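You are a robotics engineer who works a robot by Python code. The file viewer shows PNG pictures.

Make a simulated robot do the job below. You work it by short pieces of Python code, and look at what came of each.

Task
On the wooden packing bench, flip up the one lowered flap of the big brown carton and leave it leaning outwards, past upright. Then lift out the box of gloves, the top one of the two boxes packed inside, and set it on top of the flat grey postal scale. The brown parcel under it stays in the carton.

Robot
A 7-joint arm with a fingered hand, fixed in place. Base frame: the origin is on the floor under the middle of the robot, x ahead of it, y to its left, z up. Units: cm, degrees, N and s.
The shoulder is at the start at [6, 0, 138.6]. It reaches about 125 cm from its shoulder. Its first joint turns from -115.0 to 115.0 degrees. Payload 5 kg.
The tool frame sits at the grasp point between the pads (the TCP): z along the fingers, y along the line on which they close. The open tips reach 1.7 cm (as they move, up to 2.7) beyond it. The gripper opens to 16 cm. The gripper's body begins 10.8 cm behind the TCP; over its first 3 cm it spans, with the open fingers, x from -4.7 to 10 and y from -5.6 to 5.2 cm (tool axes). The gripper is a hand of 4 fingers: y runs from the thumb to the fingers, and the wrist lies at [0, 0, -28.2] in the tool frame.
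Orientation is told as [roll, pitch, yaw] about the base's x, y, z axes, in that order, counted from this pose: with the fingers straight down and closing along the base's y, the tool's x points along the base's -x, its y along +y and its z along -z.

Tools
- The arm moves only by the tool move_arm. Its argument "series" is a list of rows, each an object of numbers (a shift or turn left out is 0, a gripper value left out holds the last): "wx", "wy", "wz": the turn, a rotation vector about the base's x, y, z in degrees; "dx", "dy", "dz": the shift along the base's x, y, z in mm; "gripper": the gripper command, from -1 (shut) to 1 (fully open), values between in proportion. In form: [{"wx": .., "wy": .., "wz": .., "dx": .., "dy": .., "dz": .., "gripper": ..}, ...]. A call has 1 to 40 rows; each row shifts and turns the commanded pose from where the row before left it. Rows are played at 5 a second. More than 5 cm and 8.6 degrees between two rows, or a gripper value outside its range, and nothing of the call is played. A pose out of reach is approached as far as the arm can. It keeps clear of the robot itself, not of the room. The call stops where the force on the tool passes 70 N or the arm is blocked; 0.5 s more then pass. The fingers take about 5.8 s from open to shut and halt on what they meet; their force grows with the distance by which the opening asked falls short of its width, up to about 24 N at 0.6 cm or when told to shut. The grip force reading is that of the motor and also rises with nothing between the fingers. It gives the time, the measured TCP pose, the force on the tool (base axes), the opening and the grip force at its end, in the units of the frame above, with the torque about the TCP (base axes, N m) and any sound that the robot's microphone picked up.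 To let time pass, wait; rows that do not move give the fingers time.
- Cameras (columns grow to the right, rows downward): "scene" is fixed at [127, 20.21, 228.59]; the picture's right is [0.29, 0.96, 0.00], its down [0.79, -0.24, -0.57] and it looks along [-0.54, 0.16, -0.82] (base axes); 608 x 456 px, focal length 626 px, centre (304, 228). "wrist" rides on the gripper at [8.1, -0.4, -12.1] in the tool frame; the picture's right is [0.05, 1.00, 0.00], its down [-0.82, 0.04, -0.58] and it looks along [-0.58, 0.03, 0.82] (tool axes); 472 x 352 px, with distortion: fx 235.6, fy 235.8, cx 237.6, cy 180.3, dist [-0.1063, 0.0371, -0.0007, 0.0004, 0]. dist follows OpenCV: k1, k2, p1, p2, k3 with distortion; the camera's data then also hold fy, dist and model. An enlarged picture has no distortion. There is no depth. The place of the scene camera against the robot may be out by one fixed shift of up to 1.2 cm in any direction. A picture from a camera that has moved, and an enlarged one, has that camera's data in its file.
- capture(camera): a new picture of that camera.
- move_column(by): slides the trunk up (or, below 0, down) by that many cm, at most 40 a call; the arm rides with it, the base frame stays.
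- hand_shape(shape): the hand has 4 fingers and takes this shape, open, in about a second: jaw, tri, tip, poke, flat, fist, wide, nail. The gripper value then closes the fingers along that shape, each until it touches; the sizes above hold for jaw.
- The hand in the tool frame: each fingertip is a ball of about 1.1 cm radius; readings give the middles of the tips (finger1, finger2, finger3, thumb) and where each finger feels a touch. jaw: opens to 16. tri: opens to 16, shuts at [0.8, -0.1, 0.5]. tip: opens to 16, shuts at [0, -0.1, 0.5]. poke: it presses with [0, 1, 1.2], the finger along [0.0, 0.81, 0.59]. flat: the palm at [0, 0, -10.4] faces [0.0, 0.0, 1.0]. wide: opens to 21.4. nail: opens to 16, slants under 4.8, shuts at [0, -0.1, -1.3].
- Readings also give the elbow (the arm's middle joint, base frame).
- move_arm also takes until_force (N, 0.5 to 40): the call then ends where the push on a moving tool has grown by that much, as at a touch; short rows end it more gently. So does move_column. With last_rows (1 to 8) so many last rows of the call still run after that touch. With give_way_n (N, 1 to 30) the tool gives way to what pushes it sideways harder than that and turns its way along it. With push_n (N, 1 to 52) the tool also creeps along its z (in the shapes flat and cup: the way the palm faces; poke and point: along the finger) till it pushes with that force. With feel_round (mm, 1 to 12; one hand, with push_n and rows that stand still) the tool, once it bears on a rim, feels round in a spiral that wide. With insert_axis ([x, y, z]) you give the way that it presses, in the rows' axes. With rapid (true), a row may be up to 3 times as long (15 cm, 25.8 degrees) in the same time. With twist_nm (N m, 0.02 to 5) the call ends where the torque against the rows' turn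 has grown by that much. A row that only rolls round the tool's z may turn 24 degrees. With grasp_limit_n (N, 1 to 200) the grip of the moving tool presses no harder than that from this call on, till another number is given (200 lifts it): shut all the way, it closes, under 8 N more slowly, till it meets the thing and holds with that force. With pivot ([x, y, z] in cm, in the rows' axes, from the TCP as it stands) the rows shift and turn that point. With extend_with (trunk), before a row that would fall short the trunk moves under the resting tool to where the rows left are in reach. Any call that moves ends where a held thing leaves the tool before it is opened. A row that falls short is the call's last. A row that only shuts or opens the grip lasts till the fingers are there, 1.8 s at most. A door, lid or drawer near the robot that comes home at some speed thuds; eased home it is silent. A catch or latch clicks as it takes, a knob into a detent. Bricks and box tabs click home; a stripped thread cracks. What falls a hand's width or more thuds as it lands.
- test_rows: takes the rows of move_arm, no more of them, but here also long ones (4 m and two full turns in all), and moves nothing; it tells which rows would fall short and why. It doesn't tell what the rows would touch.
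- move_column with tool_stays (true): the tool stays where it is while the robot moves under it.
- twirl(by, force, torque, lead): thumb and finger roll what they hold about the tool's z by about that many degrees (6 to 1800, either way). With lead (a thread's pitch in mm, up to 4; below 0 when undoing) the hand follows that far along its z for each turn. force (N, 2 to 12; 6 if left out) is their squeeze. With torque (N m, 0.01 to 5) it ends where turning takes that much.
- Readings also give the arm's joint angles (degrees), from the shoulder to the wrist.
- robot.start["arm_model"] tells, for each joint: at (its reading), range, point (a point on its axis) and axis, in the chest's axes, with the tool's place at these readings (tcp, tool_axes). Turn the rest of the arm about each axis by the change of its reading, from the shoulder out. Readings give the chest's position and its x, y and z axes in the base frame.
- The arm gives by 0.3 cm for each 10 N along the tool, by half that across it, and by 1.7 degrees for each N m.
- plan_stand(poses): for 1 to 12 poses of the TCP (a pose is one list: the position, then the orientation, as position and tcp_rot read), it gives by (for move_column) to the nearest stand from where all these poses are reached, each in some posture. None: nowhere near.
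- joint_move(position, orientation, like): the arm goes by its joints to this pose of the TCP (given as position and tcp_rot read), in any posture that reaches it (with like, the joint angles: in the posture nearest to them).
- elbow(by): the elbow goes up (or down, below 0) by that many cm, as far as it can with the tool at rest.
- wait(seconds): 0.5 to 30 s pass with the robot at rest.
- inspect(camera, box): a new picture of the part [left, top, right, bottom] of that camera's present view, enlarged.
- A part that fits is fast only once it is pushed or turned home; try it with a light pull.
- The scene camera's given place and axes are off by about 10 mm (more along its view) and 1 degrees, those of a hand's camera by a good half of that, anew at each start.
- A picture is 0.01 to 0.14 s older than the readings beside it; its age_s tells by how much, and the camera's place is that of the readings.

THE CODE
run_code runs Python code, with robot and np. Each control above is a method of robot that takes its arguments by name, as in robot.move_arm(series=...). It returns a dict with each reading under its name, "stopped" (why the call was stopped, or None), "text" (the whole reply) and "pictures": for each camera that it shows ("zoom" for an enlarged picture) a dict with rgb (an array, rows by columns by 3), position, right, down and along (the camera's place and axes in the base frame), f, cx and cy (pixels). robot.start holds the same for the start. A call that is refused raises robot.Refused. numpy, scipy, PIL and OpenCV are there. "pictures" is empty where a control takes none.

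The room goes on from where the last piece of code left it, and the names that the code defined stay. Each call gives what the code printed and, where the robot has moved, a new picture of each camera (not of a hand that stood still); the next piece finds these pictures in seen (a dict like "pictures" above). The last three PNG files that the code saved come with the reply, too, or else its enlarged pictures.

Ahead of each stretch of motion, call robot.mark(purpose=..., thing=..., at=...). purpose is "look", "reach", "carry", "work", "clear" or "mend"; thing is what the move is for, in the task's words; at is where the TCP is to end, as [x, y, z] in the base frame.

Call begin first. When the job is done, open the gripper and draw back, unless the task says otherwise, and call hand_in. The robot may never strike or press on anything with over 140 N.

Request:
begin()

```text
The code runs in /workdir/runs/start0.
t: 0.0
position: [71.97, 8.42, 141.74]
tcp_rot: [0.0, 0.0, 0.0]
ft_force: [0.8, -0.3, -0.2]
moment: [0.0, -0.02, -0.02]
gripper_width: 16.0
grasp_force: 0.1
shape: jaw
fingertips: [[2.99, 9.04, 0.63], [-0.02, 9.03, 0.67], [-3.03, 8.97, 0.71], [0.01, -9.29, 0.42]]
joint angles: [-1.4, 21.6, 7.8, 90.8, -3.1, 67.8, -80.2]
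elbow: [28.44, 1.22, 183.25]
trunk travel left (down, up): [-74.1, 24.9]
chest position: [0.05, -0.03, 138.58]
chest axes: [[1.0, 0.0002, -0.0001], [-0.0002, 1.0, -0.0001], [0.0001, 0.0001, 1.0]]
at 0 s; pictures: scene, wrist
```

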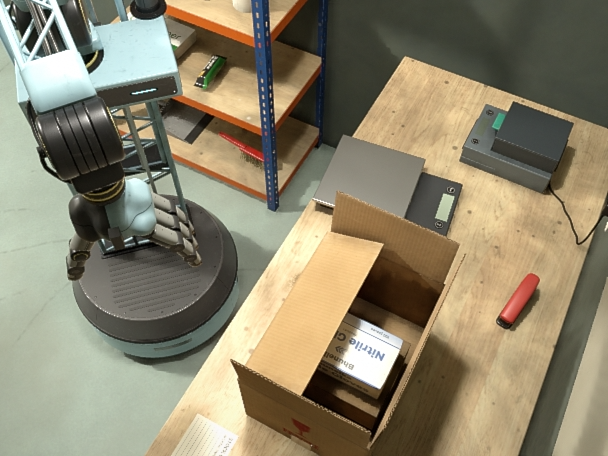

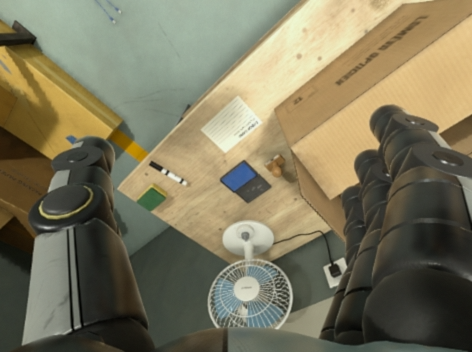

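```python
import json
from PIL import Image
print(robot.start.keys())
for k,v in robot.start.items():
    if k not in('pictures','text'): print(k,v)
for c,p in robot.start['pictures'].items():
    print(c,{k:v for k,v in p.items() if k!='rgb'})
S0=robot.start['pictures']['scene']; W0=robot.start['pictures']['wrist']
r=robot.inspect(camera='scene',box=[215,170,485,456]); Z1=r['pictures']['zoom']; print({k:v for k,v in Z1.items() if k!='rgb'},Z1['rgb'].shape)
r=robot.inspect(camera='scene',box=[295,110,485,255]); Z2=r['pictures']['zoom']; print({k:v for k,v in Z2.items() if k!='rgb'},Z2['rgb'].shape)
r=robot.inspect(camera='wrist',box=[236,0,472,240]); Z3=r['pictures']['zoom']; print({k:v for k,v in Z3.items() if k!='rgb'},Z3['rgb'].shape)
```

```text
dict_keys(['stopped', 'text', 't', 'position', 'tcp_rot', 'ft_force', 'moment', 'gripper_width', 'grasp_force', 'shape', 'fingertips', 'joint angles', 'elbow', 'trunk travel left (down, up)', 'chest position', 'chest axes', 'pictures', 'arm_model'])
stopped None
t 0.0
position [71.97, 8.42, 141.74]
tcp_rot [0.0, 0.0, 0.0]
ft_force [0.8, -0.3, -0.2]
moment [0.0, -0.02, -0.02]
gripper_width 16.0
grasp_force 0.1
shape jaw
fingertips [[2.99, 9.04, 0.63], [-0.02, 9.03, 0.67], [-3.03, 8.97, 0.71], [0.01, -9.29, 0.42]]
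joint angles [-1.4, 21.6, 7.8, 90.8, -3.1, 67.8, -80.2]
elbow [28.44, 1.22, 183.25]
trunk travel left (down, up) [-74.1, 24.9]
chest position [0.05, -0.03, 138.58]
chest axes [[1.0, 0.0002, -0.0001], [-0.0002, 1.0, -0.0001], [0.0001, 0.0001, 1.0]]
arm_model {'at': [-1.36, 21.64, 7.81, 90.82, -3.12, 67.76, -80.19], 'range': [[-112.0, 112.0], [-18.0, 155.0], [-147.0, 147.0], [2.0, 147.0], [-164.0, 164.0], [-115.0, 115.0], [-172.0, 172.0]], 'point': [[5.99, -0.01, -9.99], [5.99, -0.02, 0.01], [11.51, 0.11, 13.93], [28.35, 1.1, 44.84], [43.45, 3.47, 43.25], [72.03, 8.42, 31.39], [72.03, 8.41, 24.39]], 'axis': [[0.0001, 0.0001, -1.0], [-0.0238, 0.9997, 0.0001], [0.3685, 0.0087, 0.9296], [-0.1499, 0.9874, 0.0502], [0.9121, 0.1577, -0.3784], [-0.1705, 0.9854, -0.0001], [0.0001, -0.0001, -1.0]], 'slides': [False, False, False, False, False, False, False], 'tcp': [72.03, 8.41, 3.22], 'tool_axes': [[-1.0, -0.0001, -0.0001], [-0.0001, 1.0, -0.0001], [0.0001, -0.0001, -1.0]]}
scene {'position': array([127.  ,  20.21, 228.59]), 'right': array([0.2908, 0.9568, 0.    ]), 'down': array([ 0.7892, -0.2398, -0.5653]), 'along': array([-0.5409,  0.1644, -0.8249]), 'f': 626.4, 'cx': 304.0, 'cy': 228.0, 'age_s': 0.061}
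wrist {'position': array([ 63.93,   8.08, 153.97]), 'right': array([-5.080e-02,  9.988e-01,  4.000e-04]), 'down': array([0.8159, 0.0414, 0.5766]), 'along': array([ 0.576 ,  0.0296, -0.817 ]), 'f': 235.6, 'cx': 237.6, 'cy': 180.3, 'fy': 235.8, 'dist': array([-0.1063,  0.0371, -0.0007,  0.0004,  0.    ]), 'model': 'radial', 'age_s': 0.041}
{'position': array([127.  ,  20.21, 228.59]), 'right': array([0.2908, 0.9568, 0.    ]), 'down': array([ 0.7892, -0.2398, -0.5653]), 'along': array([-0.5409,  0.1644, -0.8249]), 'f': 998.8, 'cx': 230.7, 'cy': 92.5, 'age_s': 0.061} (456, 608, 3)
{'position': array([127.  ,  20.21, 228.59]), 'right': array([0.2908, 0.9568, 0.    ]), 'down': array([ 0.7892, -0.2398, -0.5653]), 'along': array([-0.5409,  0.1644, -0.8249]), 'f': 1970.0, 'cx': 33.5, 'cy': 371.1, 'age_s': 0.061} (456, 608, 3)
{'position': array([ 63.93,   8.08, 153.97]), 'right': array([-5.080e-02,  9.988e-01,  4.000e-04]), 'down': array([0.8159, 0.0414, 0.5766]), 'along': array([ 0.576 ,  0.0296, -0.817 ]), 'f': 320.6, 'cx': 113.1, 'cy': 262.7, 'age_s': 0.041} (351, 472, 3)
at 0 s; pictures: 002_zoom.png, 003_zoom.png, 004_zoom.png
```

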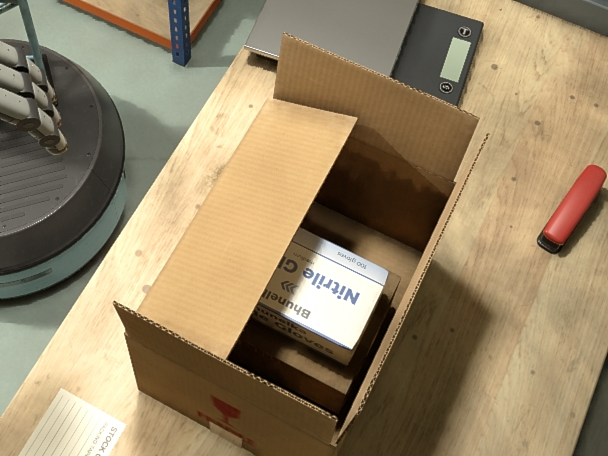

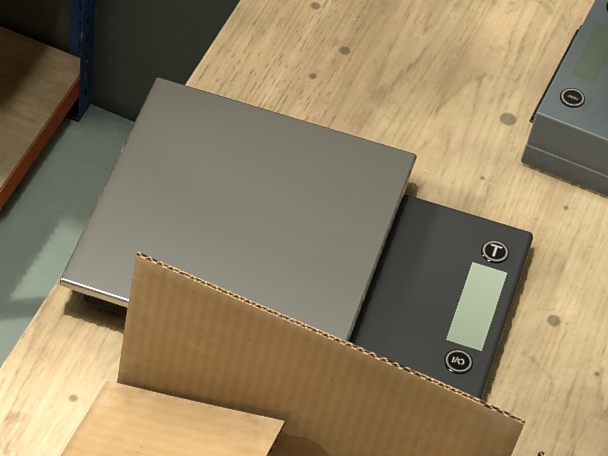

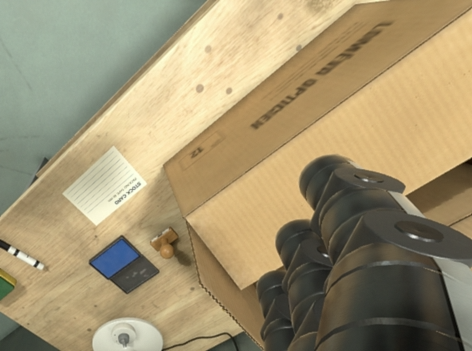

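```python
import cv2
def ray(P,u,v):
    if 'dist' in P and P.get('dist') is not None:
        K=np.array([[P['f'],0,P['cx']],[0,P.get('fy',P['f']),P['cy']],[0,0,1]])
        x,y=cv2.undistortPointsIter(np.array([[[u,v]]],float),K,np.array(P['dist']),None,None,(3,100,1e-9))[0,0]
    else:
        x=(u-P['cx'])/P['f']; y=(v-P['cy'])/P['f']
    d=np.array(P['right'])*x+np.array(P['down'])*y+np.array(P['along'])
    return np.array(P['position'],float),d/np.linalg.norm(d)
def atz(P,u,v,z):
    o,d=ray(P,u,v); return o+d*(z-o[2])/d[2]
def tri(*obs):
    A=np.zeros((3,3));b=np.zeros(3);rs=[]
    for P,u,v in obs:
        o,d=ray(P,u,v);M=np.eye(3)-np.outer(d,d);A+=M;b+=M@o;rs.append((o,M))
    X=np.linalg.solve(A,b)
    return X.round(2),[round(float(np.linalg.norm(M@(X-o))),2) for o,M in rs]
def proj(P,X):
    X=np.atleast_2d(np.array(X,float))-P['position']
    x=X@P['right']/(X@P['along']);y=X@P['down']/(X@P['along'])
    if 'dist' in P and P.get('dist') is not None:
        k1,k2,p1,p2,k3=P['dist'];r2=x*x+y*y;s=1+k1*r2+k2*r2*r2
        x,y=x*s+2*p1*x*y+p2*(r2+2*x*x),y*s+p1*(r2+2*y*y)+2*p2*x*y
    return np.stack([P['f']*x+P['cx'],P.get('fy',P['f'])*y+P['cy']],1)
def zoom(cam,box):
    return robot.inspect(camera=cam,box=box)['pictures']['zoom']
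def save(P,name,s=2,grid=50):
    im=cv2.resize(P['rgb'],None,fx=s,fy=s,interpolation=cv2.INTER_CUBIC).copy()
    if grid:
        for x in range(0,P['rgb'].shape[1],grid):
            cv2.line(im,(x*s,0),(x*s,8),(255,0,0),1);cv2.putText(im,str(x),(x*s+2,20),0,0.4,(255,0,0),1)
        for y in range(0,P['rgb'].shape[0],grid):
            cv2.line(im,(0,y*s),(8,y*s),(255,0,0),1);cv2.putText(im,str(y),(10,y*s+4),0,0.4,(255,0,0),1)
    Image.fromarray(im).save(name)
Z4=zoom('scene',[160,340,315,456]); Z5=zoom('wrist',[190,80,350,200]); Z6=zoom('scene',[290,290,450,410])
save(Z4,'a.png');save(Z5,'b.png');save(Z6,'c.png')
```

```text
at 0 s; pictures: a.png, b.png, c.png
```

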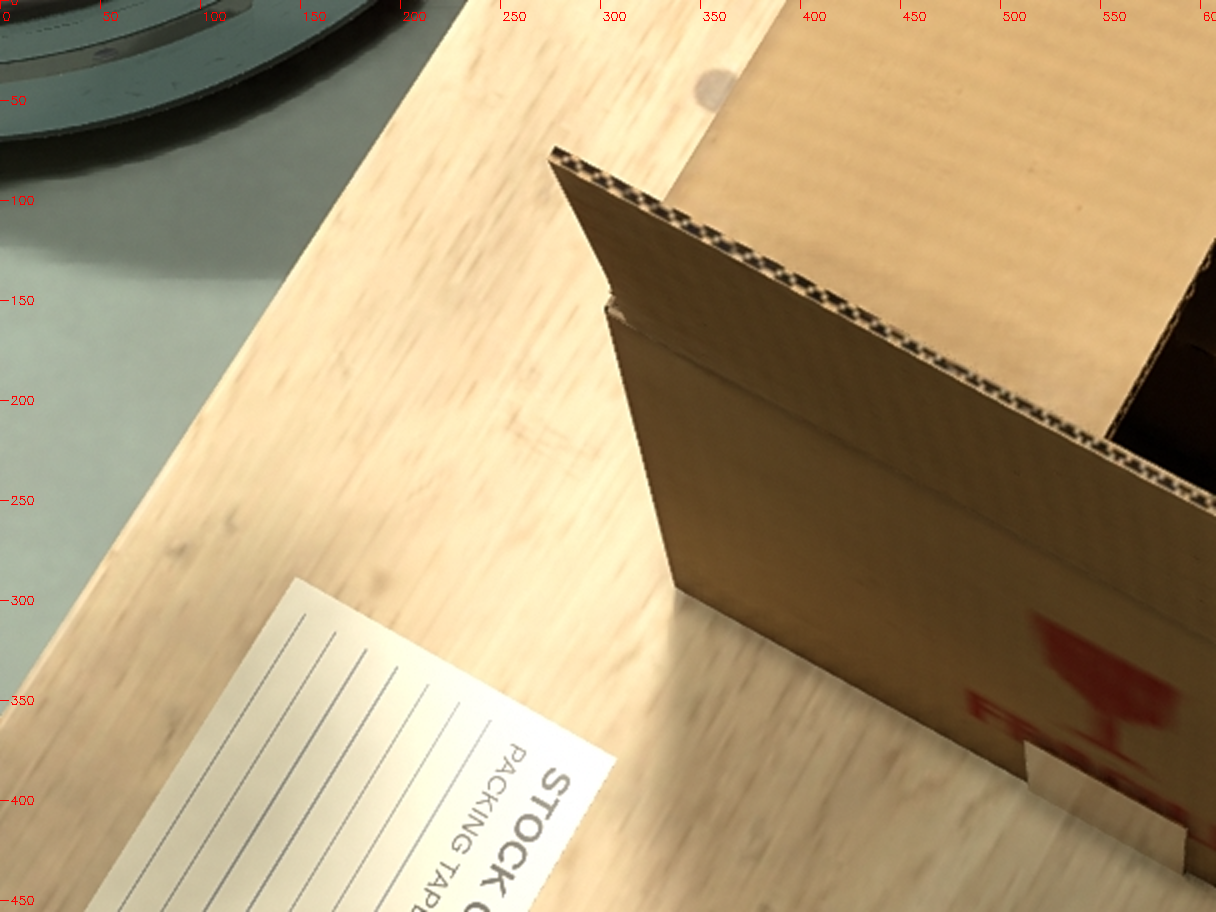

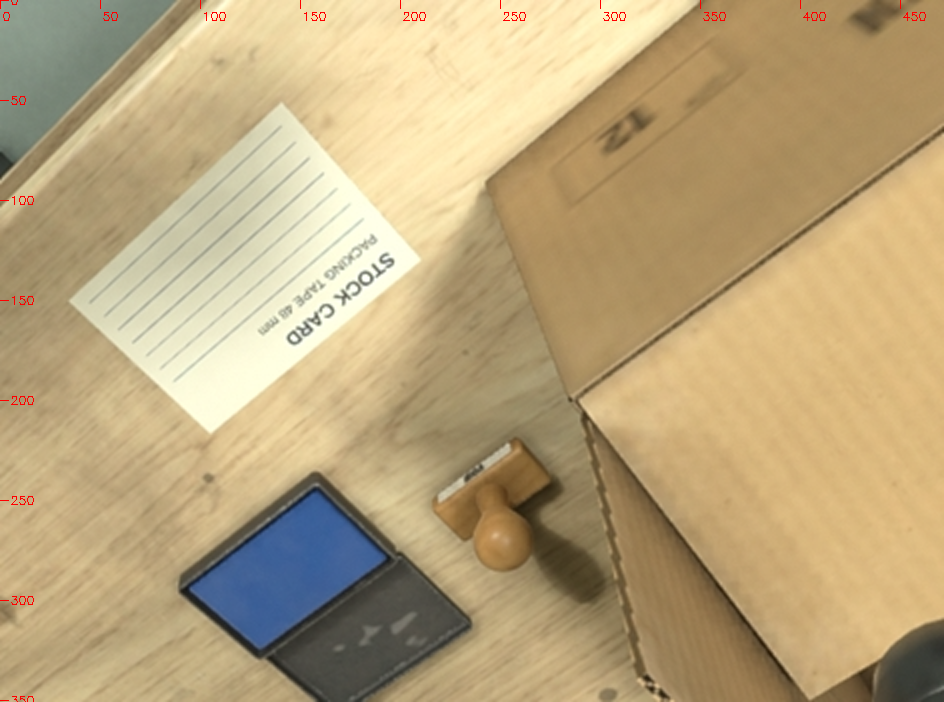

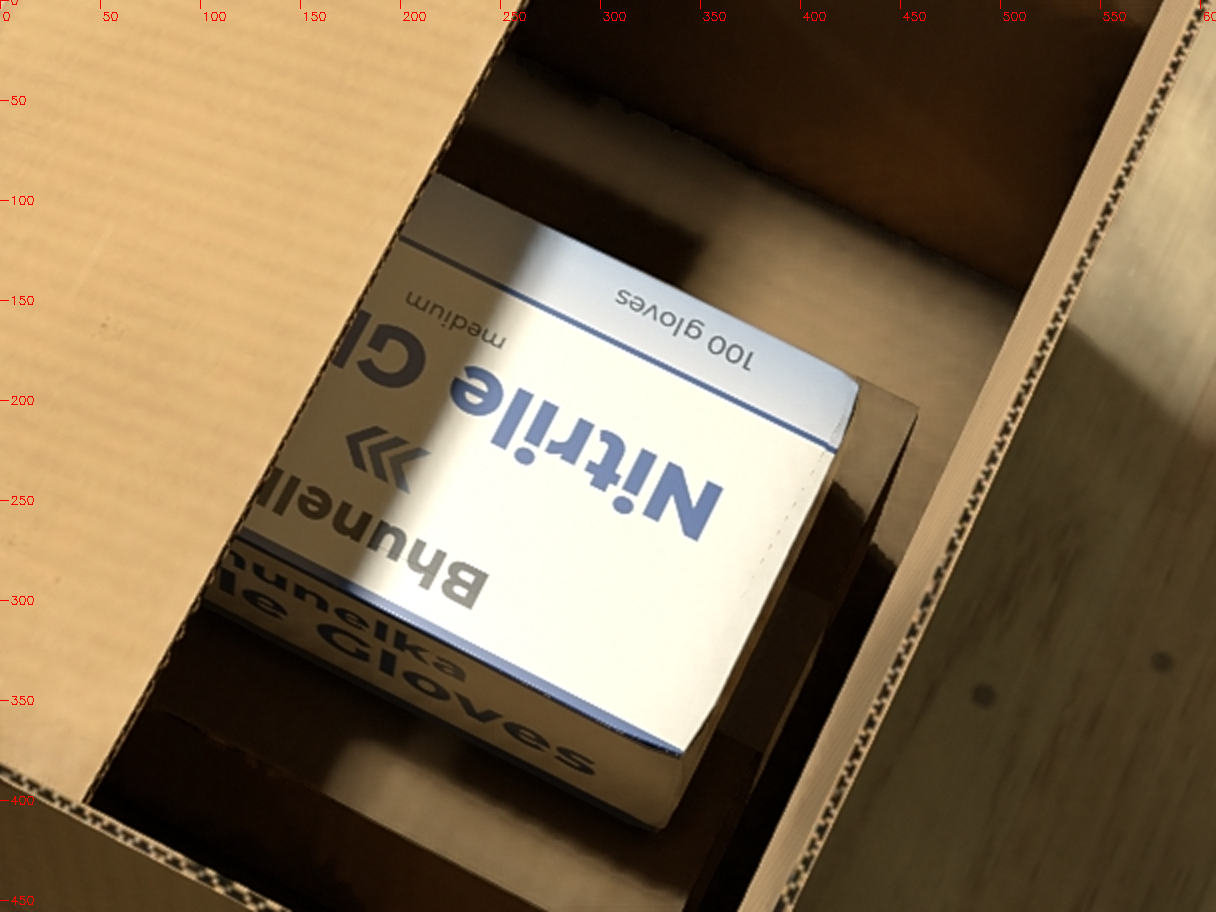

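```python
pairs={'card1':((296,577),(282,102)),'card2':((616,759),(421,260)),'cbot':((677,587),(486,185)),'ctop':((608,308),(572,400)),'flapcorner':((553,153),(641,682)),'knot':((178,549),(218,65))}
for k,(a,b) in pairs.items():
    print(k,tri((Z4,a[0]/2,a[1]/2),(Z5,b[0]/2,b[1]/2)))
Z7=zoom('wrist',[330,0,472,106]); Z8=zoom('scene',[290,180,400,262]); Z9=zoom('wrist',[280,130,440,250])
save(Z7,'a.png');save(Z8,'b.png');save(Z9,'c.png')
```

```text
card1 (array([79.45, 10.  , 96.02]), [1.01, 1.01])
card2 (array([86.5 , 17.01, 94.8 ]), [1.19, 1.19])
cbot (array([82.68, 19.59, 95.16]), [1.32, 1.32])
ctop (array([ 82.69,  19.61, 115.94]), [1.24, 1.24])
flapcorner (array([ 84.  ,  19.25, 128.57]), [1.22, 1.22])
knot (array([77.95,  7.21, 96.71]), [0.94, 0.94])
at 0 s; pictures: a.png, b.png, c.png
```

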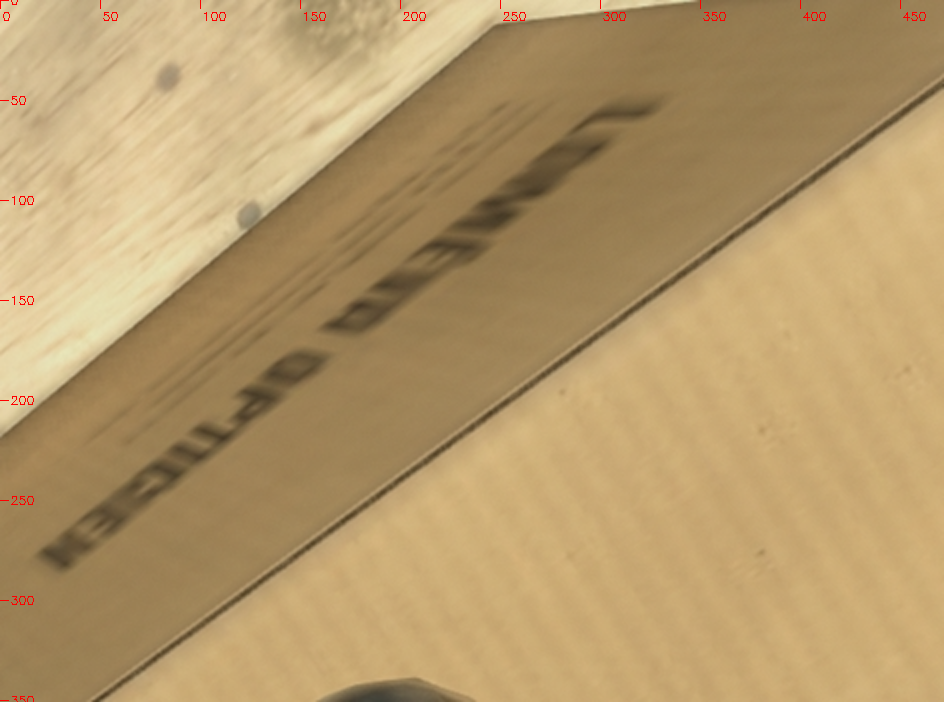

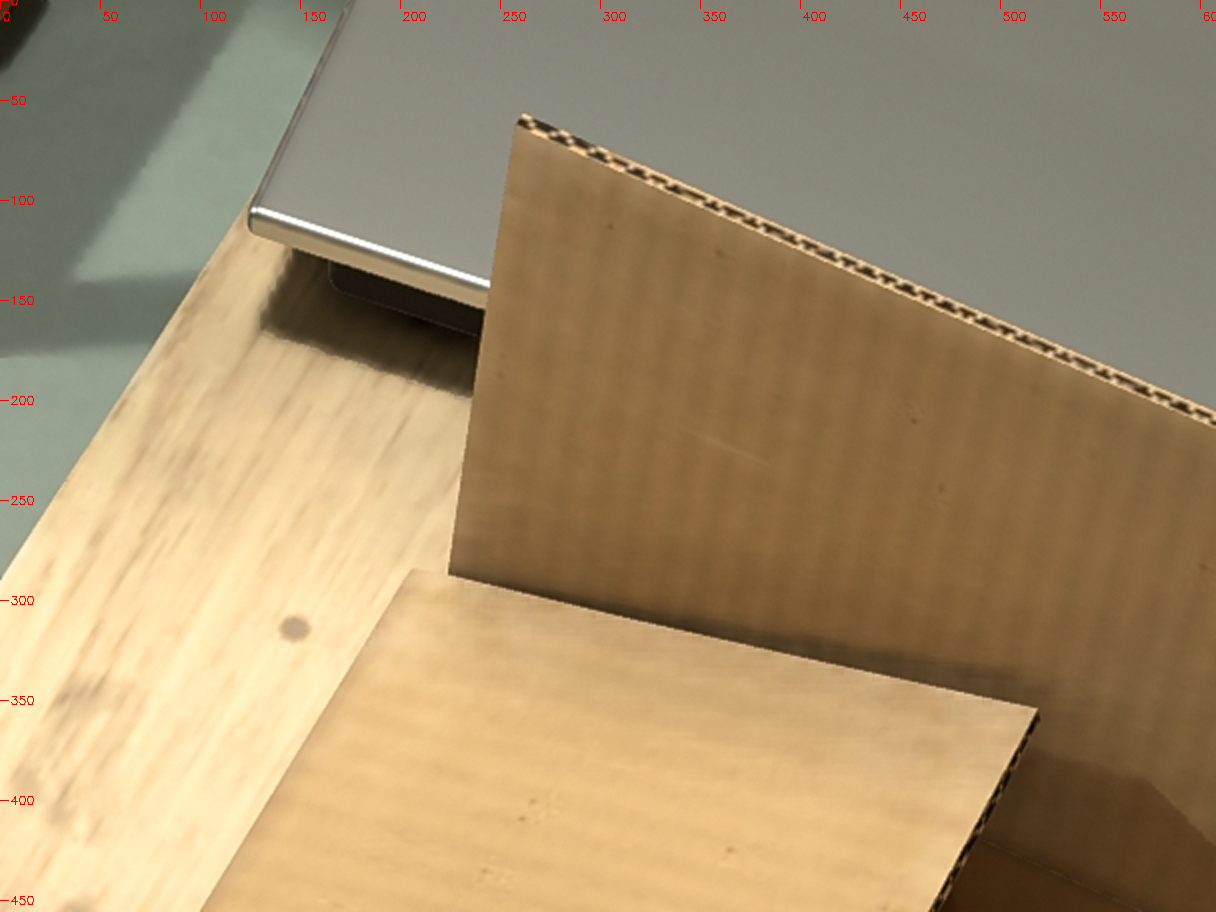

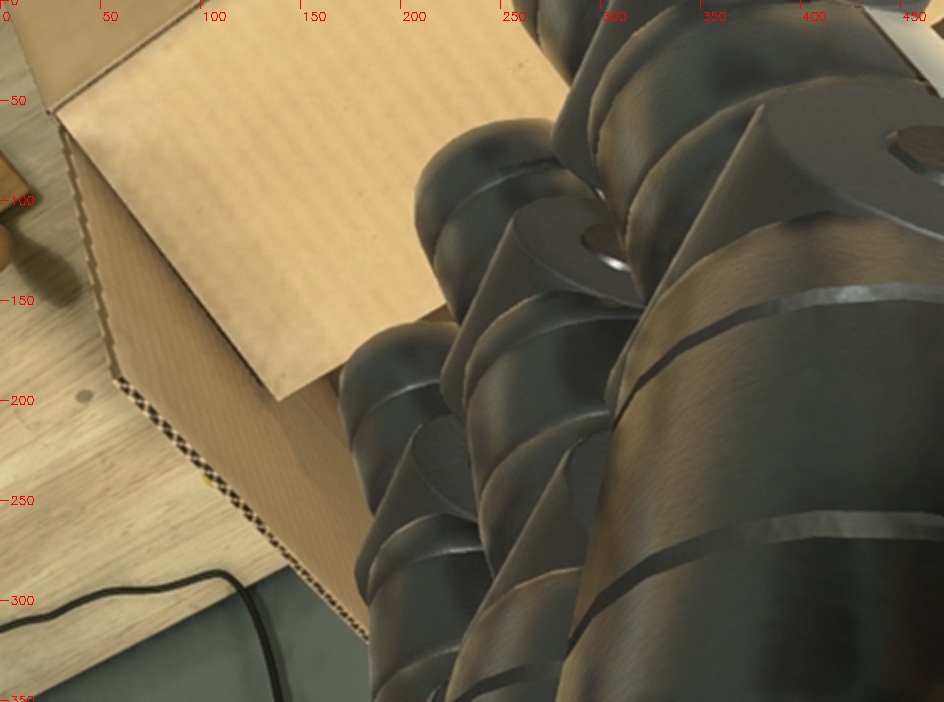

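```python
Z10=zoom('scene',[400,220,490,290]); Z11=zoom('scene',[330,390,420,456]); Z12=zoom('scene',[55,180,215,300])
save(Z10,'a.png');save(Z11,'b.png');save(Z12,'c.png')
print('scene: hinge near',atz(Z4,304,154,116),'hinge far',atz(Z8,413/2,570/2,116))
print('wrist: near top',atz(Z5,286,200,116),'bot near',atz(Z5,243,92.5,95.3),'bot far',atz(Z7,495/2,25/2,95.3),'hinge',atz(Z7,472,82/2,116))
for z in (116,118,119,120,121,122):
    print(z,'free far',atz(Z8,1038/2,709/2,z),'free near (wrist)',atz(Z9,279/2,401/2,z))
```

```text
scene: hinge near [ 82.3064053  20.7964123 116.       ] hinge far [ 55.48125231  47.24724056 116.        ]
wrist: near top [ 82.93996286  18.37760807 116.        ] bot near [82.91984043 18.27134883 95.3       ] bot far [58.44474373 42.4285452  95.3       ] hinge [ 60.82424395  40.44394391 116.        ]
116 free far [ 62.0946398   57.82129009 116.        ] free near (wrist) [ 94.81745788  29.44806215 116.        ]
118 free far [ 63.24759051  57.15317942 118.        ] free near (wrist) [ 93.19051778  28.32253873 118.        ]
119 free far [ 63.82406587  56.81912409 119.        ] free near (wrist) [ 92.37704773  27.75977702 119.        ]
120 free far [ 64.40054122  56.48506875 120.        ] free near (wrist) [ 91.56357767  27.1970153  120.        ]
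121 free far [ 64.97701657  56.15101342 121.        ] free near (wrist) [ 90.75010762  26.63425359 121.        ]
122 free far [ 65.55349193  55.81695808 122.        ] free near (wrist) [ 89.93663757  26.07149188 122.        ]
at 0 s; pictures: a.png, b.png, c.png
```

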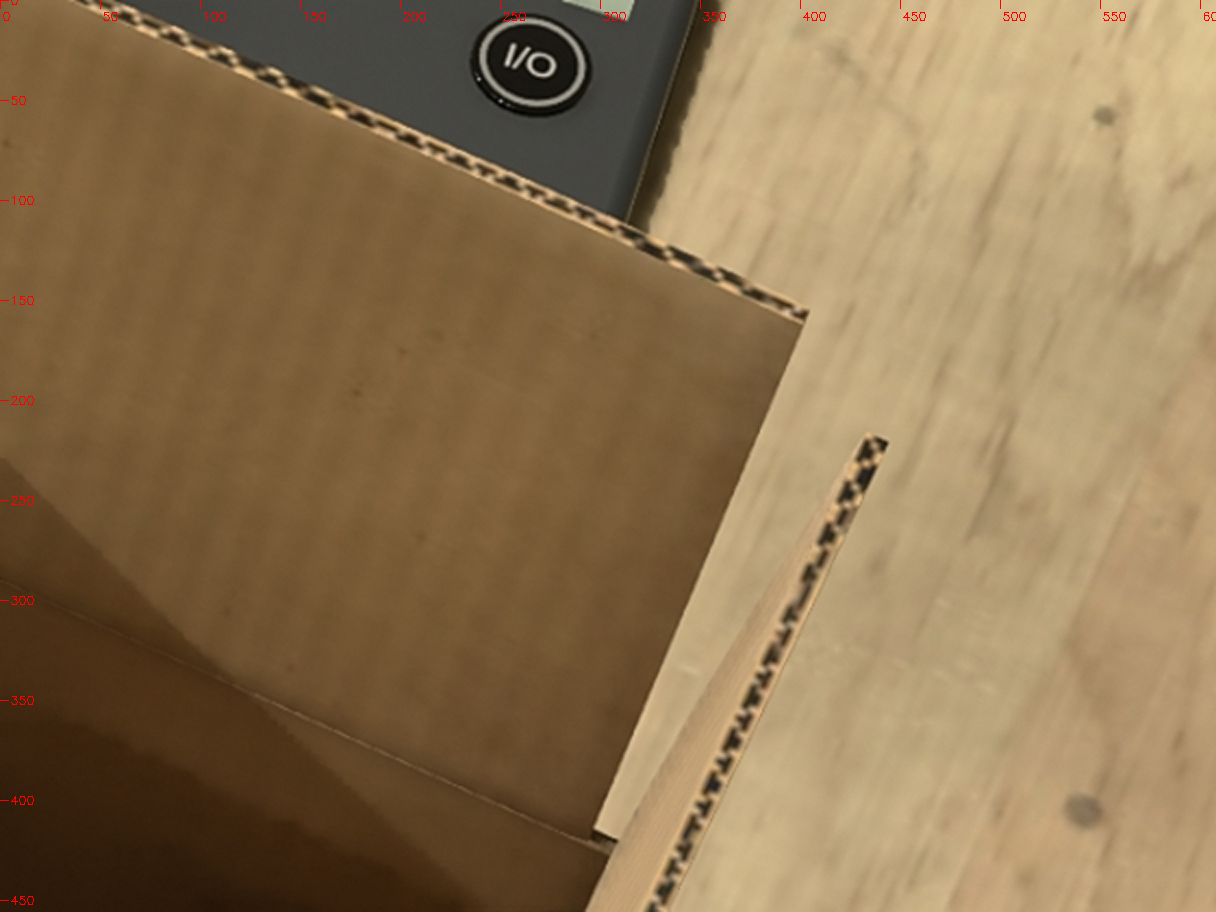

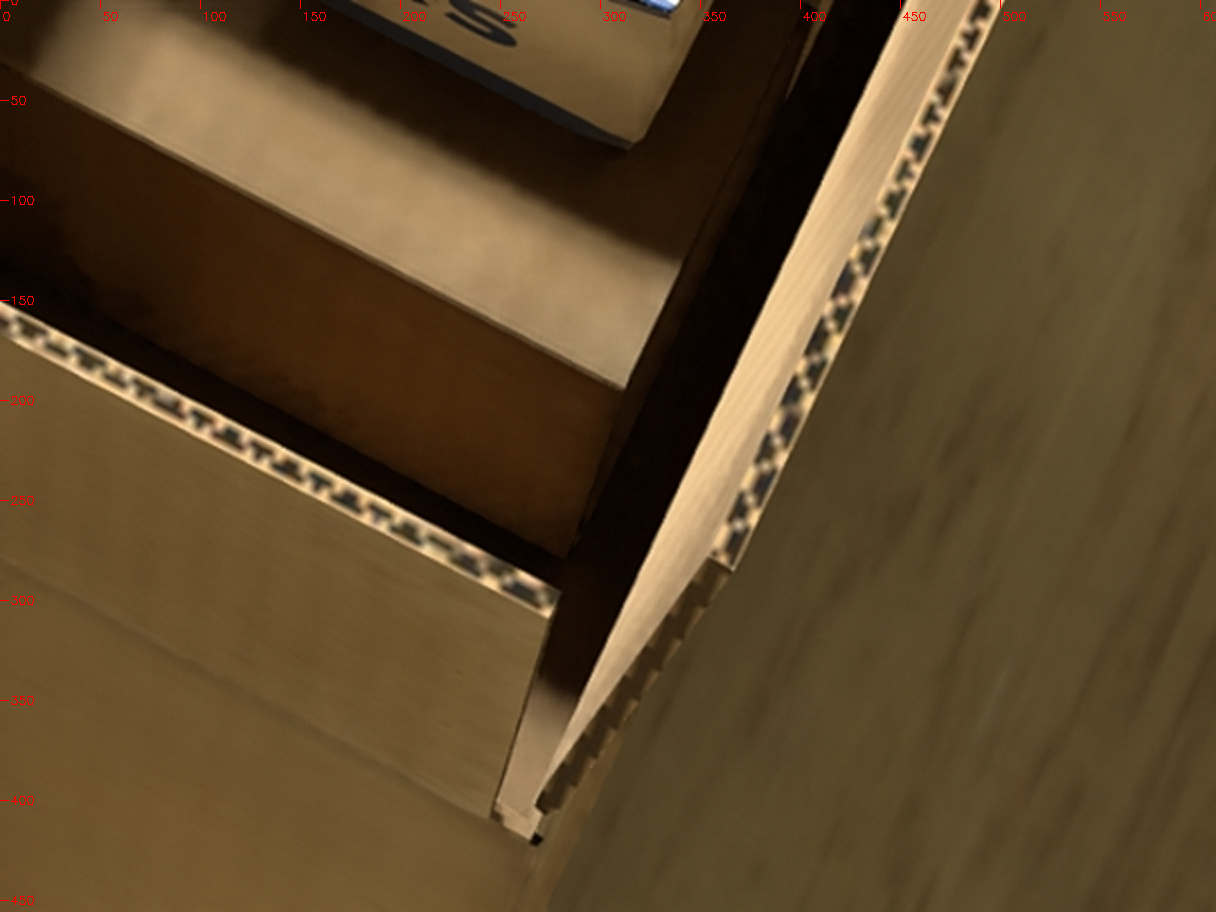

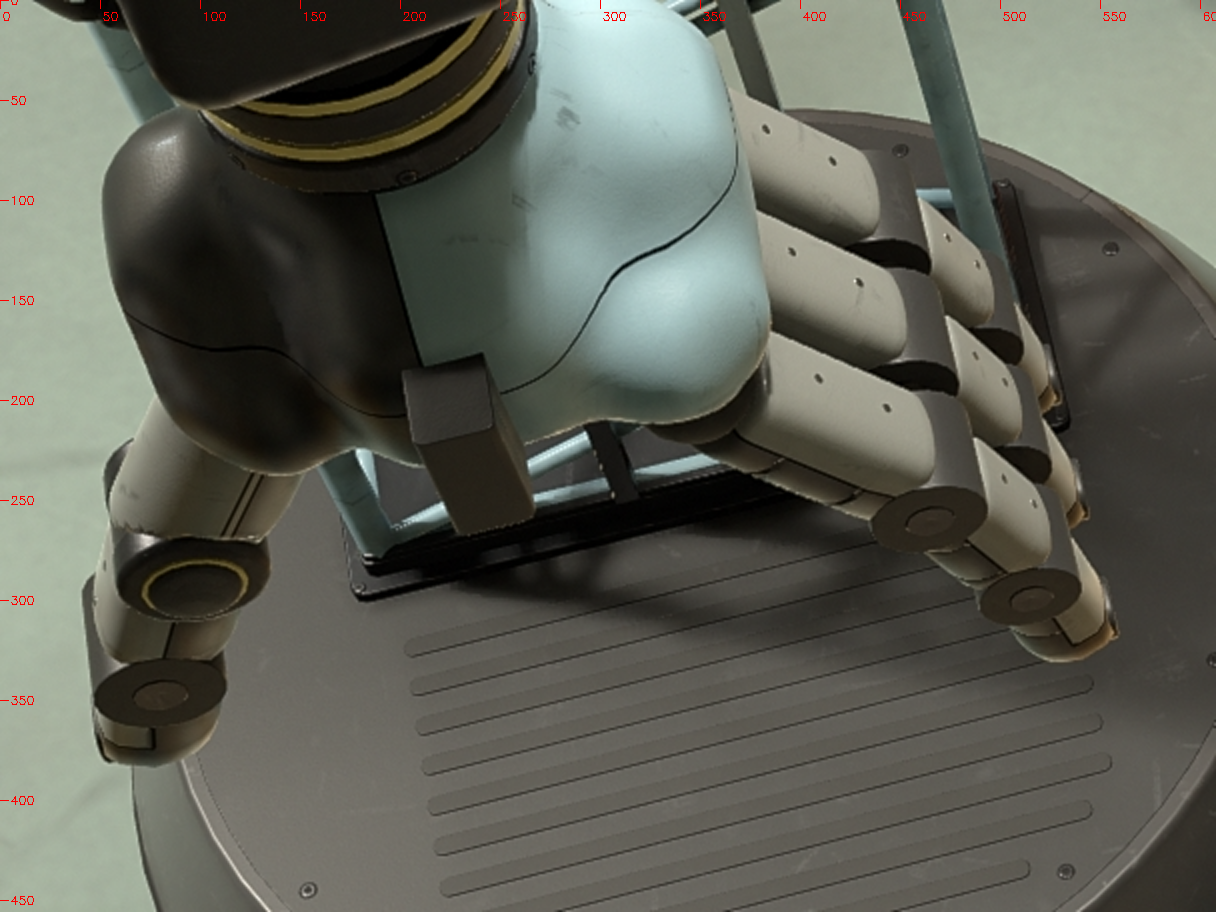

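```python
from scipy.spatial.transform import Rotation as Rot
R0=np.diag([-1.,1,-1])
def Rtool(rpy): return Rot.from_euler('xyz',rpy,degrees=True).as_matrix()@R0
def rpy_of(R): return Rot.from_matrix(R@R0).as_euler('xyz',degrees=True)
def tips(r): return np.array(r['position'])+np.array(r['fingertips'])@Rtool(r['tcp_rot']).T
T=tips(robot.start);print(T,proj(Z12,T)*2, Z12['f']*2*1.1/103)
print(proj(S0,[[0,0,0],[0,0,25]]))
print('rim corners',atz(Z11,538/2,843/2,116),atz(Z10,612/2,842/2,116))
for z in (127,128,128.5,129):
    print(z,'near flap',atz(Z4,553/2,153/2,z),atz(Z11,555/2,605/2,z),'far flap',atz(Z8,520/2,120/2,z),atz(Z10,806/2,317/2,z),'long',atz(Z11,722/2,565/2,z),atz(Z10,877/2,438/2,z))
print(proj(W0,T))
Z13=zoom('scene',[50,170,270,380]);save(Z13,'a.png')
save(W0,'b.png',3)
```

```text
[[ 68.98  17.46 141.11]
 [ 71.99  17.45 141.07]
 [ 75.    17.39 141.03]
 [ 71.96  -0.87 141.32]] [[ 991.74030651  564.41172605]
 [1018.17947064  680.1502137 ]
 [1043.11408543  800.19575748]
 [ 140.30157876  895.20774289]] 50.84349514563108
[[165.19867935 311.47509515]
 [152.93006086 280.9104556 ]]
rim corners [101.81364016  39.91722412 116.        ] [ 75.08049225  66.2934344  116.        ]
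127 near flap [ 82.87965149  20.41044511 127.        ] [101.74356644  39.14310256 127.        ] far flap [ 53.46380525  49.6378665  127.        ] [ 72.81802929  68.21013087 127.        ] long [101.8790765   41.21127838 127.        ] [ 75.05826902  68.3069815  127.        ]
128 near flap [ 83.31394963  20.40847203 128.        ] [101.99217785  38.95673478 128.        ] far flap [ 54.18765794  49.34819363 128.        ] [ 73.3513689   67.73764214 128.        ] long [102.12635403  41.00455253 128.        ] [ 75.56955686  67.83353941 128.        ]
128.5 near flap [ 83.5310987   20.40748549 128.5       ] [102.11648356  38.86355089 128.5       ] far flap [ 54.54958429  49.2033572  128.5       ] [ 73.6180387   67.50139777 128.5       ] long [102.24999279  40.90118961 128.5       ] [ 75.82520077  67.59681837 128.5       ]
129 near flap [ 83.74824778  20.40649895 129.        ] [102.24078927  38.770367   129.        ] far flap [ 54.91151063  49.05852077 129.        ] [ 73.88470851  67.2651534  129.        ] long [102.37363155  40.79782669 129.        ] [ 76.08084469  67.36009733 129.        ]
[[387.73267862 132.27984497]
 [369.71628415 173.23774786]
 [353.98397858 206.34766531]
 [ 93.37006863 163.05080316]]
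at 0 s; pictures: a.png, b.png
```

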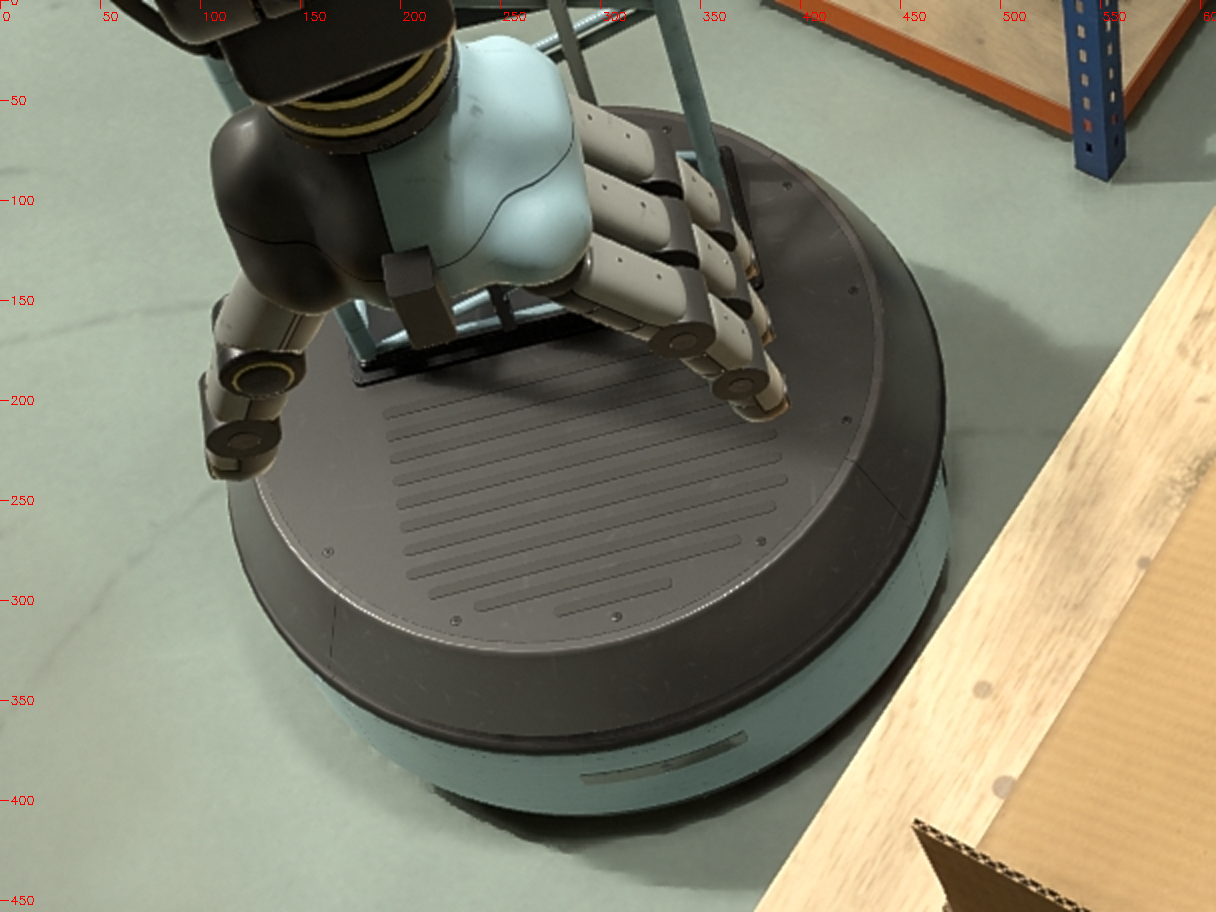

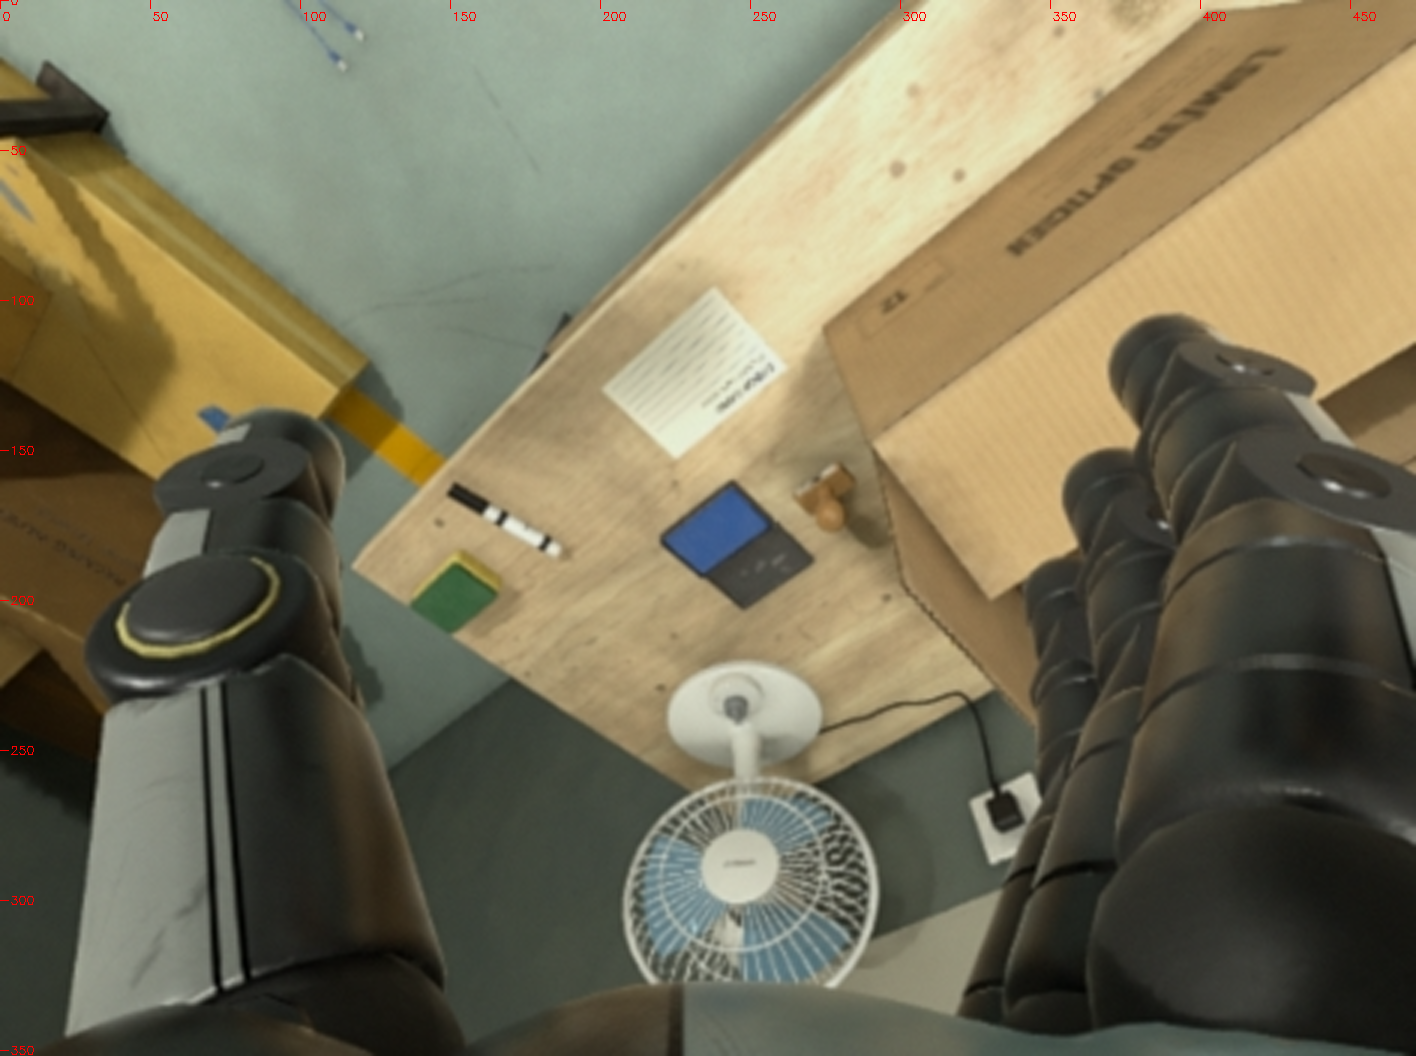

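```python
from scipy.optimize import least_squares
Z14=zoom('wrist',[270,0,400,97]);save(Z14,'a.png')
def iswrist(P): return np.linalg.norm(np.array(P['position'])-S0['position'])>1
def corr(P,p):
    k='w' if iswrist(P) else 's'
    A=np.stack([P['right'],P['down'],P['along']],1)
    Q=dict(P);Q['position']=np.array(P['position'])+A@np.array([p[k+'x'],p[k+'y'],p[k+'z']])
    B=A@Rot.from_rotvec(np.radians([p[k+'a'],p[k+'b'],p[k+'c']])).as_matrix()
    Q['right'],Q['down'],Q['along']=B.T
    return Q
def C(p,u,v,z):
    a=np.radians(p['yaw']);V=np.array([np.cos(a),np.sin(a),0]);U=np.array([-np.sin(a),np.cos(a),0])
    return np.array([p['x0'],p['y0'],0])+u*U+v*V+np.array([0,0,z])
sd=lambda a:np.sin(np.radians(a)); cd=lambda a:np.cos(np.radians(a))
prior={'sx':(0,1.1),'sy':(0,1.1),'sz':(0,1.6),'sa':(0,1),'sb':(0,1),'sc':(0,1),'wx':(0,.4),'wy':(0,.4),'wz':(0,.6),'wa':(0,.5),'wb':(0,.5),'wc':(0,.5),
 'x0':(83,50),'y0':(19,50),'yaw':(45,50),'zb':(95,50),'zt':(116,50),'L':(37,50),'W':(27,50),'F':(13,50),'th':(17,50),'an':(5,50),'af':(5,50),'al':(5,50),'g':(.6,.3),'bR':(25,50),'bh':(30,50)}
obs=[]
def ob(P,u,v,fn,s=1.5,name='',sc=2): obs.append((P,u/sc,v/sc,fn,s,name))
def free(name,X0,zf=None):
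    for i,c in enumerate('xyz'):
        if c=='z' and zf: continue
        prior[name+c]=(X0[i],100)
    return lambda p:np.array([p[name+'x'],p[name+'y'],p[zf] if zf else p[name+'z']])
f=lambda p:C(p,0,0,p['zb']); ob(Z4,677,587,f,name='cb');ob(Z5,486,185,f,name='cb'); f_cb=f
f=lambda p:C(p,0,0,p['zt']); ob(Z4,606,310,f,name='ct');ob(Z5,570,400,f,name='ct'); f_ct=f
ob(Z7,495,25,lambda p:C(p,p['L'],0,p['zb']),name='cbf')
ob(Z11,538,845,lambda p:C(p,0,p['W'],p['zt']),2,name='ctW')
ob(Z10,612,852,lambda p:C(p,p['L']-.4,p['W']-.4,p['zt']),4,name='ctLW')
ob(Z8,413,570,lambda p:C(p,p['L']-p['g'],.1,p['zt']+.5),6,name='hf')
f_ff=lambda p:C(p,p['L']-p['g'],.1+p['F']*cd(p['th']),p['zt']+.5+p['F']*sd(p['th']))
f_fn=lambda p:C(p,p['g'],.1+p['F']*cd(p['th']),p['zt']+.5+p['F']*sd(p['th']))
ob(Z8,1038,709,f_ff,3,name='ff'); ob(Z9,279,401,f_fn,2,name='fn')
f_n1=lambda p:C(p,.2-p['F']*sd(p['an']),p['g'],p['zt']+p['F']*cd(p['an'])); ob(Z4,553,153,f_n1,2,name='n1');ob(Z5,643,680,f_n1,2,name='n1')
f_n2=lambda p:C(p,.2-p['F']*sd(p['an']),p['W']-p['g'],p['zt']+p['F']*cd(p['an'])); ob(Z11,556,605,f_n2,3,name='n2')
f_f1=lambda p:C(p,p['L']-.2+p['F']*sd(p['af']),p['g'],p['zt']+p['F']*cd(p['af'])); ob(Z8,519,120,f_f1,3,name='f1')
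f_f2=lambda p:C(p,p['L']-.2+p['F']*sd(p['af']),p['W']-p['g'],p['zt']+p['F']*cd(p['af'])); ob(Z10,807,317,f_f2,3,name='f2')
f_l1=lambda p:C(p,p['g'],p['W']-.2+p['F']*sd(p['al']),p['zt']+.3+p['F']*cd(p['al'])); ob(Z11,722,565,f_l1,4,name='l1')
f_l2=lambda p:C(p,p['L']-p['g'],p['W']-.2+p['F']*sd(p['al']),p['zt']+.3+p['F']*cd(p['al'])); ob(Z10,877,438,f_l2,4,name='l2')
fc1=free('c1',[79,10],'zb');ob(Z4,296,577,fc1,name='c1');ob(Z5,282,102,fc1,name='c1')
fc2=free('c2',[86,17],'zb');ob(Z4,616,759,fc2,name='c2');ob(Z5,421,260,fc2,name='c2')
fk1=free('k1',[70,20],'zb');ob(Z4,717,89,fk1,name='k1');ob(W0,897,168,fk1,1,name='k1',sc=3)
fk2=free('k2',[66,20],'zb');ob(Z13,983,689,fk2,name='k2');ob(W0,913,91,fk2,1,name='k2',sc=3)
for i,(u,v) in enumerate([(328,551),(456,620),(617,617),(761,541),(846,420),(853,290),(787,185),(666,129)]):
    ob(Z13,u,v,lambda p,a=-45+30*i:np.array([p['bR']*cd(a),p['bR']*sd(a),p['bh']]),2,name='screw')
ob(Z12,1065,608,lambda p,X=T[2]:X,7,name='tip3');ob(Z12,155,708,lambda p,X=T[3]:X,7,name='thumb')
def solve(show=True,p0=None):
    ks=list(prior)
    def res(x):
        p=dict(zip(ks,x));r=[(p[k]-prior[k][0])/prior[k][1] for k in ks];cache={}
        for P,u,v,fn,s,n in obs:
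            if id(P) not in cache: cache[id(P)]=corr(P,p)
            r+=list((proj(cache[id(P)],fn(p))[0]-[u,v])/s)
        return np.array(r)
    o=least_squares(res,[(p0 or {}).get(k,prior[k][0]) for k in ks],loss='soft_l1',f_scale=2)
    p=dict(zip(ks,o.x));sig=np.sqrt(np.diag(np.linalg.inv(o.jac.T@o.jac)))
    if show:
        print(', '.join(f'{k}={p[k]:.2f}±{s:.2f}' for k,s in zip(ks,sig)))
        print([(ob_[5],tuple((r*ob_[4]).round(1).tolist())) for ob_,r in zip(obs,o.fun[len(ks):].reshape(-1,2))])
    return p
p=solve()
```

```text
sx=0.47±0.64, sy=1.32±0.53, sz=-0.53±1.37, sa=-0.83±0.27, sb=-0.11±0.23, sc=-1.81±0.43, wx=0.17±0.31, wy=-0.06±0.40, wz=-0.36±0.43, wa=-0.39±0.34, wb=1.65±0.50, wc=-0.63±0.38, x0=84.89±0.37, y0=20.92±0.39, yaw=46.41±0.47, zb=89.29±1.18, zt=112.24±0.78, L=38.68±0.60, W=27.88±0.43, F=13.77±0.24, th=21.20±0.87, an=5.97±0.41, af=6.01±0.67, al=4.47±0.52, g=0.58±0.06, bR=24.25±0.41, bh=28.27±1.37, c1x=81.64±0.37, c1y=10.92±0.41, c2x=88.97±0.42, c2y=18.61±0.46, k1x=70.42±0.45, k1y=25.65±0.42, k2x=64.55±0.49, k2y=25.70±0.41
[('cb', (-5.8, 4.1)), ('cb', (-3.4, 0.2)), ('ct', (0.2, -0.3)), ('ct', (-0.3, 1.3)), ('cbf', (0.2, -0.6)), ('ctW', (-2.5, -2.1)), ('ctLW', (-6.0, -1.1)), ('hf', (5.2, 4.1)), ('ff', (1.5, -0.4)), ('fn', (2.8, -0.7)), ('n1', (0.7, -1.7)), ('n1', (-1.0, -2.3)), ('n2', (3.7, 5.2)), ('f1', (3.6, 2.8)), ('f2', (4.1, 1.3)), ('l1', (9.3, -16.9)), ('l2', (-3.3, 1.3)), ('c1', (-0.5, -0.4)), ('c1', (0.6, 0.8)), ('c2', (-0.2, -0.2)), ('c2', (0.3, 0.5)), ('k1', (-0.3, 0.0)), ('k1', (0.6, 0.2)), ('k2', (-0.4, 0.3)), ('k2', (0.5, -0.1)), ('screw', (27.0, 29.1)), ('screw', (35.6, 13.1)), ('screw', (33.2, -3.6)), ('screw', (20.6, -14.1)), ('screw', (3.1, -16.6)), ('screw', (-14.1, -11.2)), ('screw', (-27.0, -0.4)), ('screw', (-32.3, 12.5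)), ('tip3', (-19.8, 15.4)), ('thumb', (-14.1, -2.3))]
at 0 s; pictures: a.png
```

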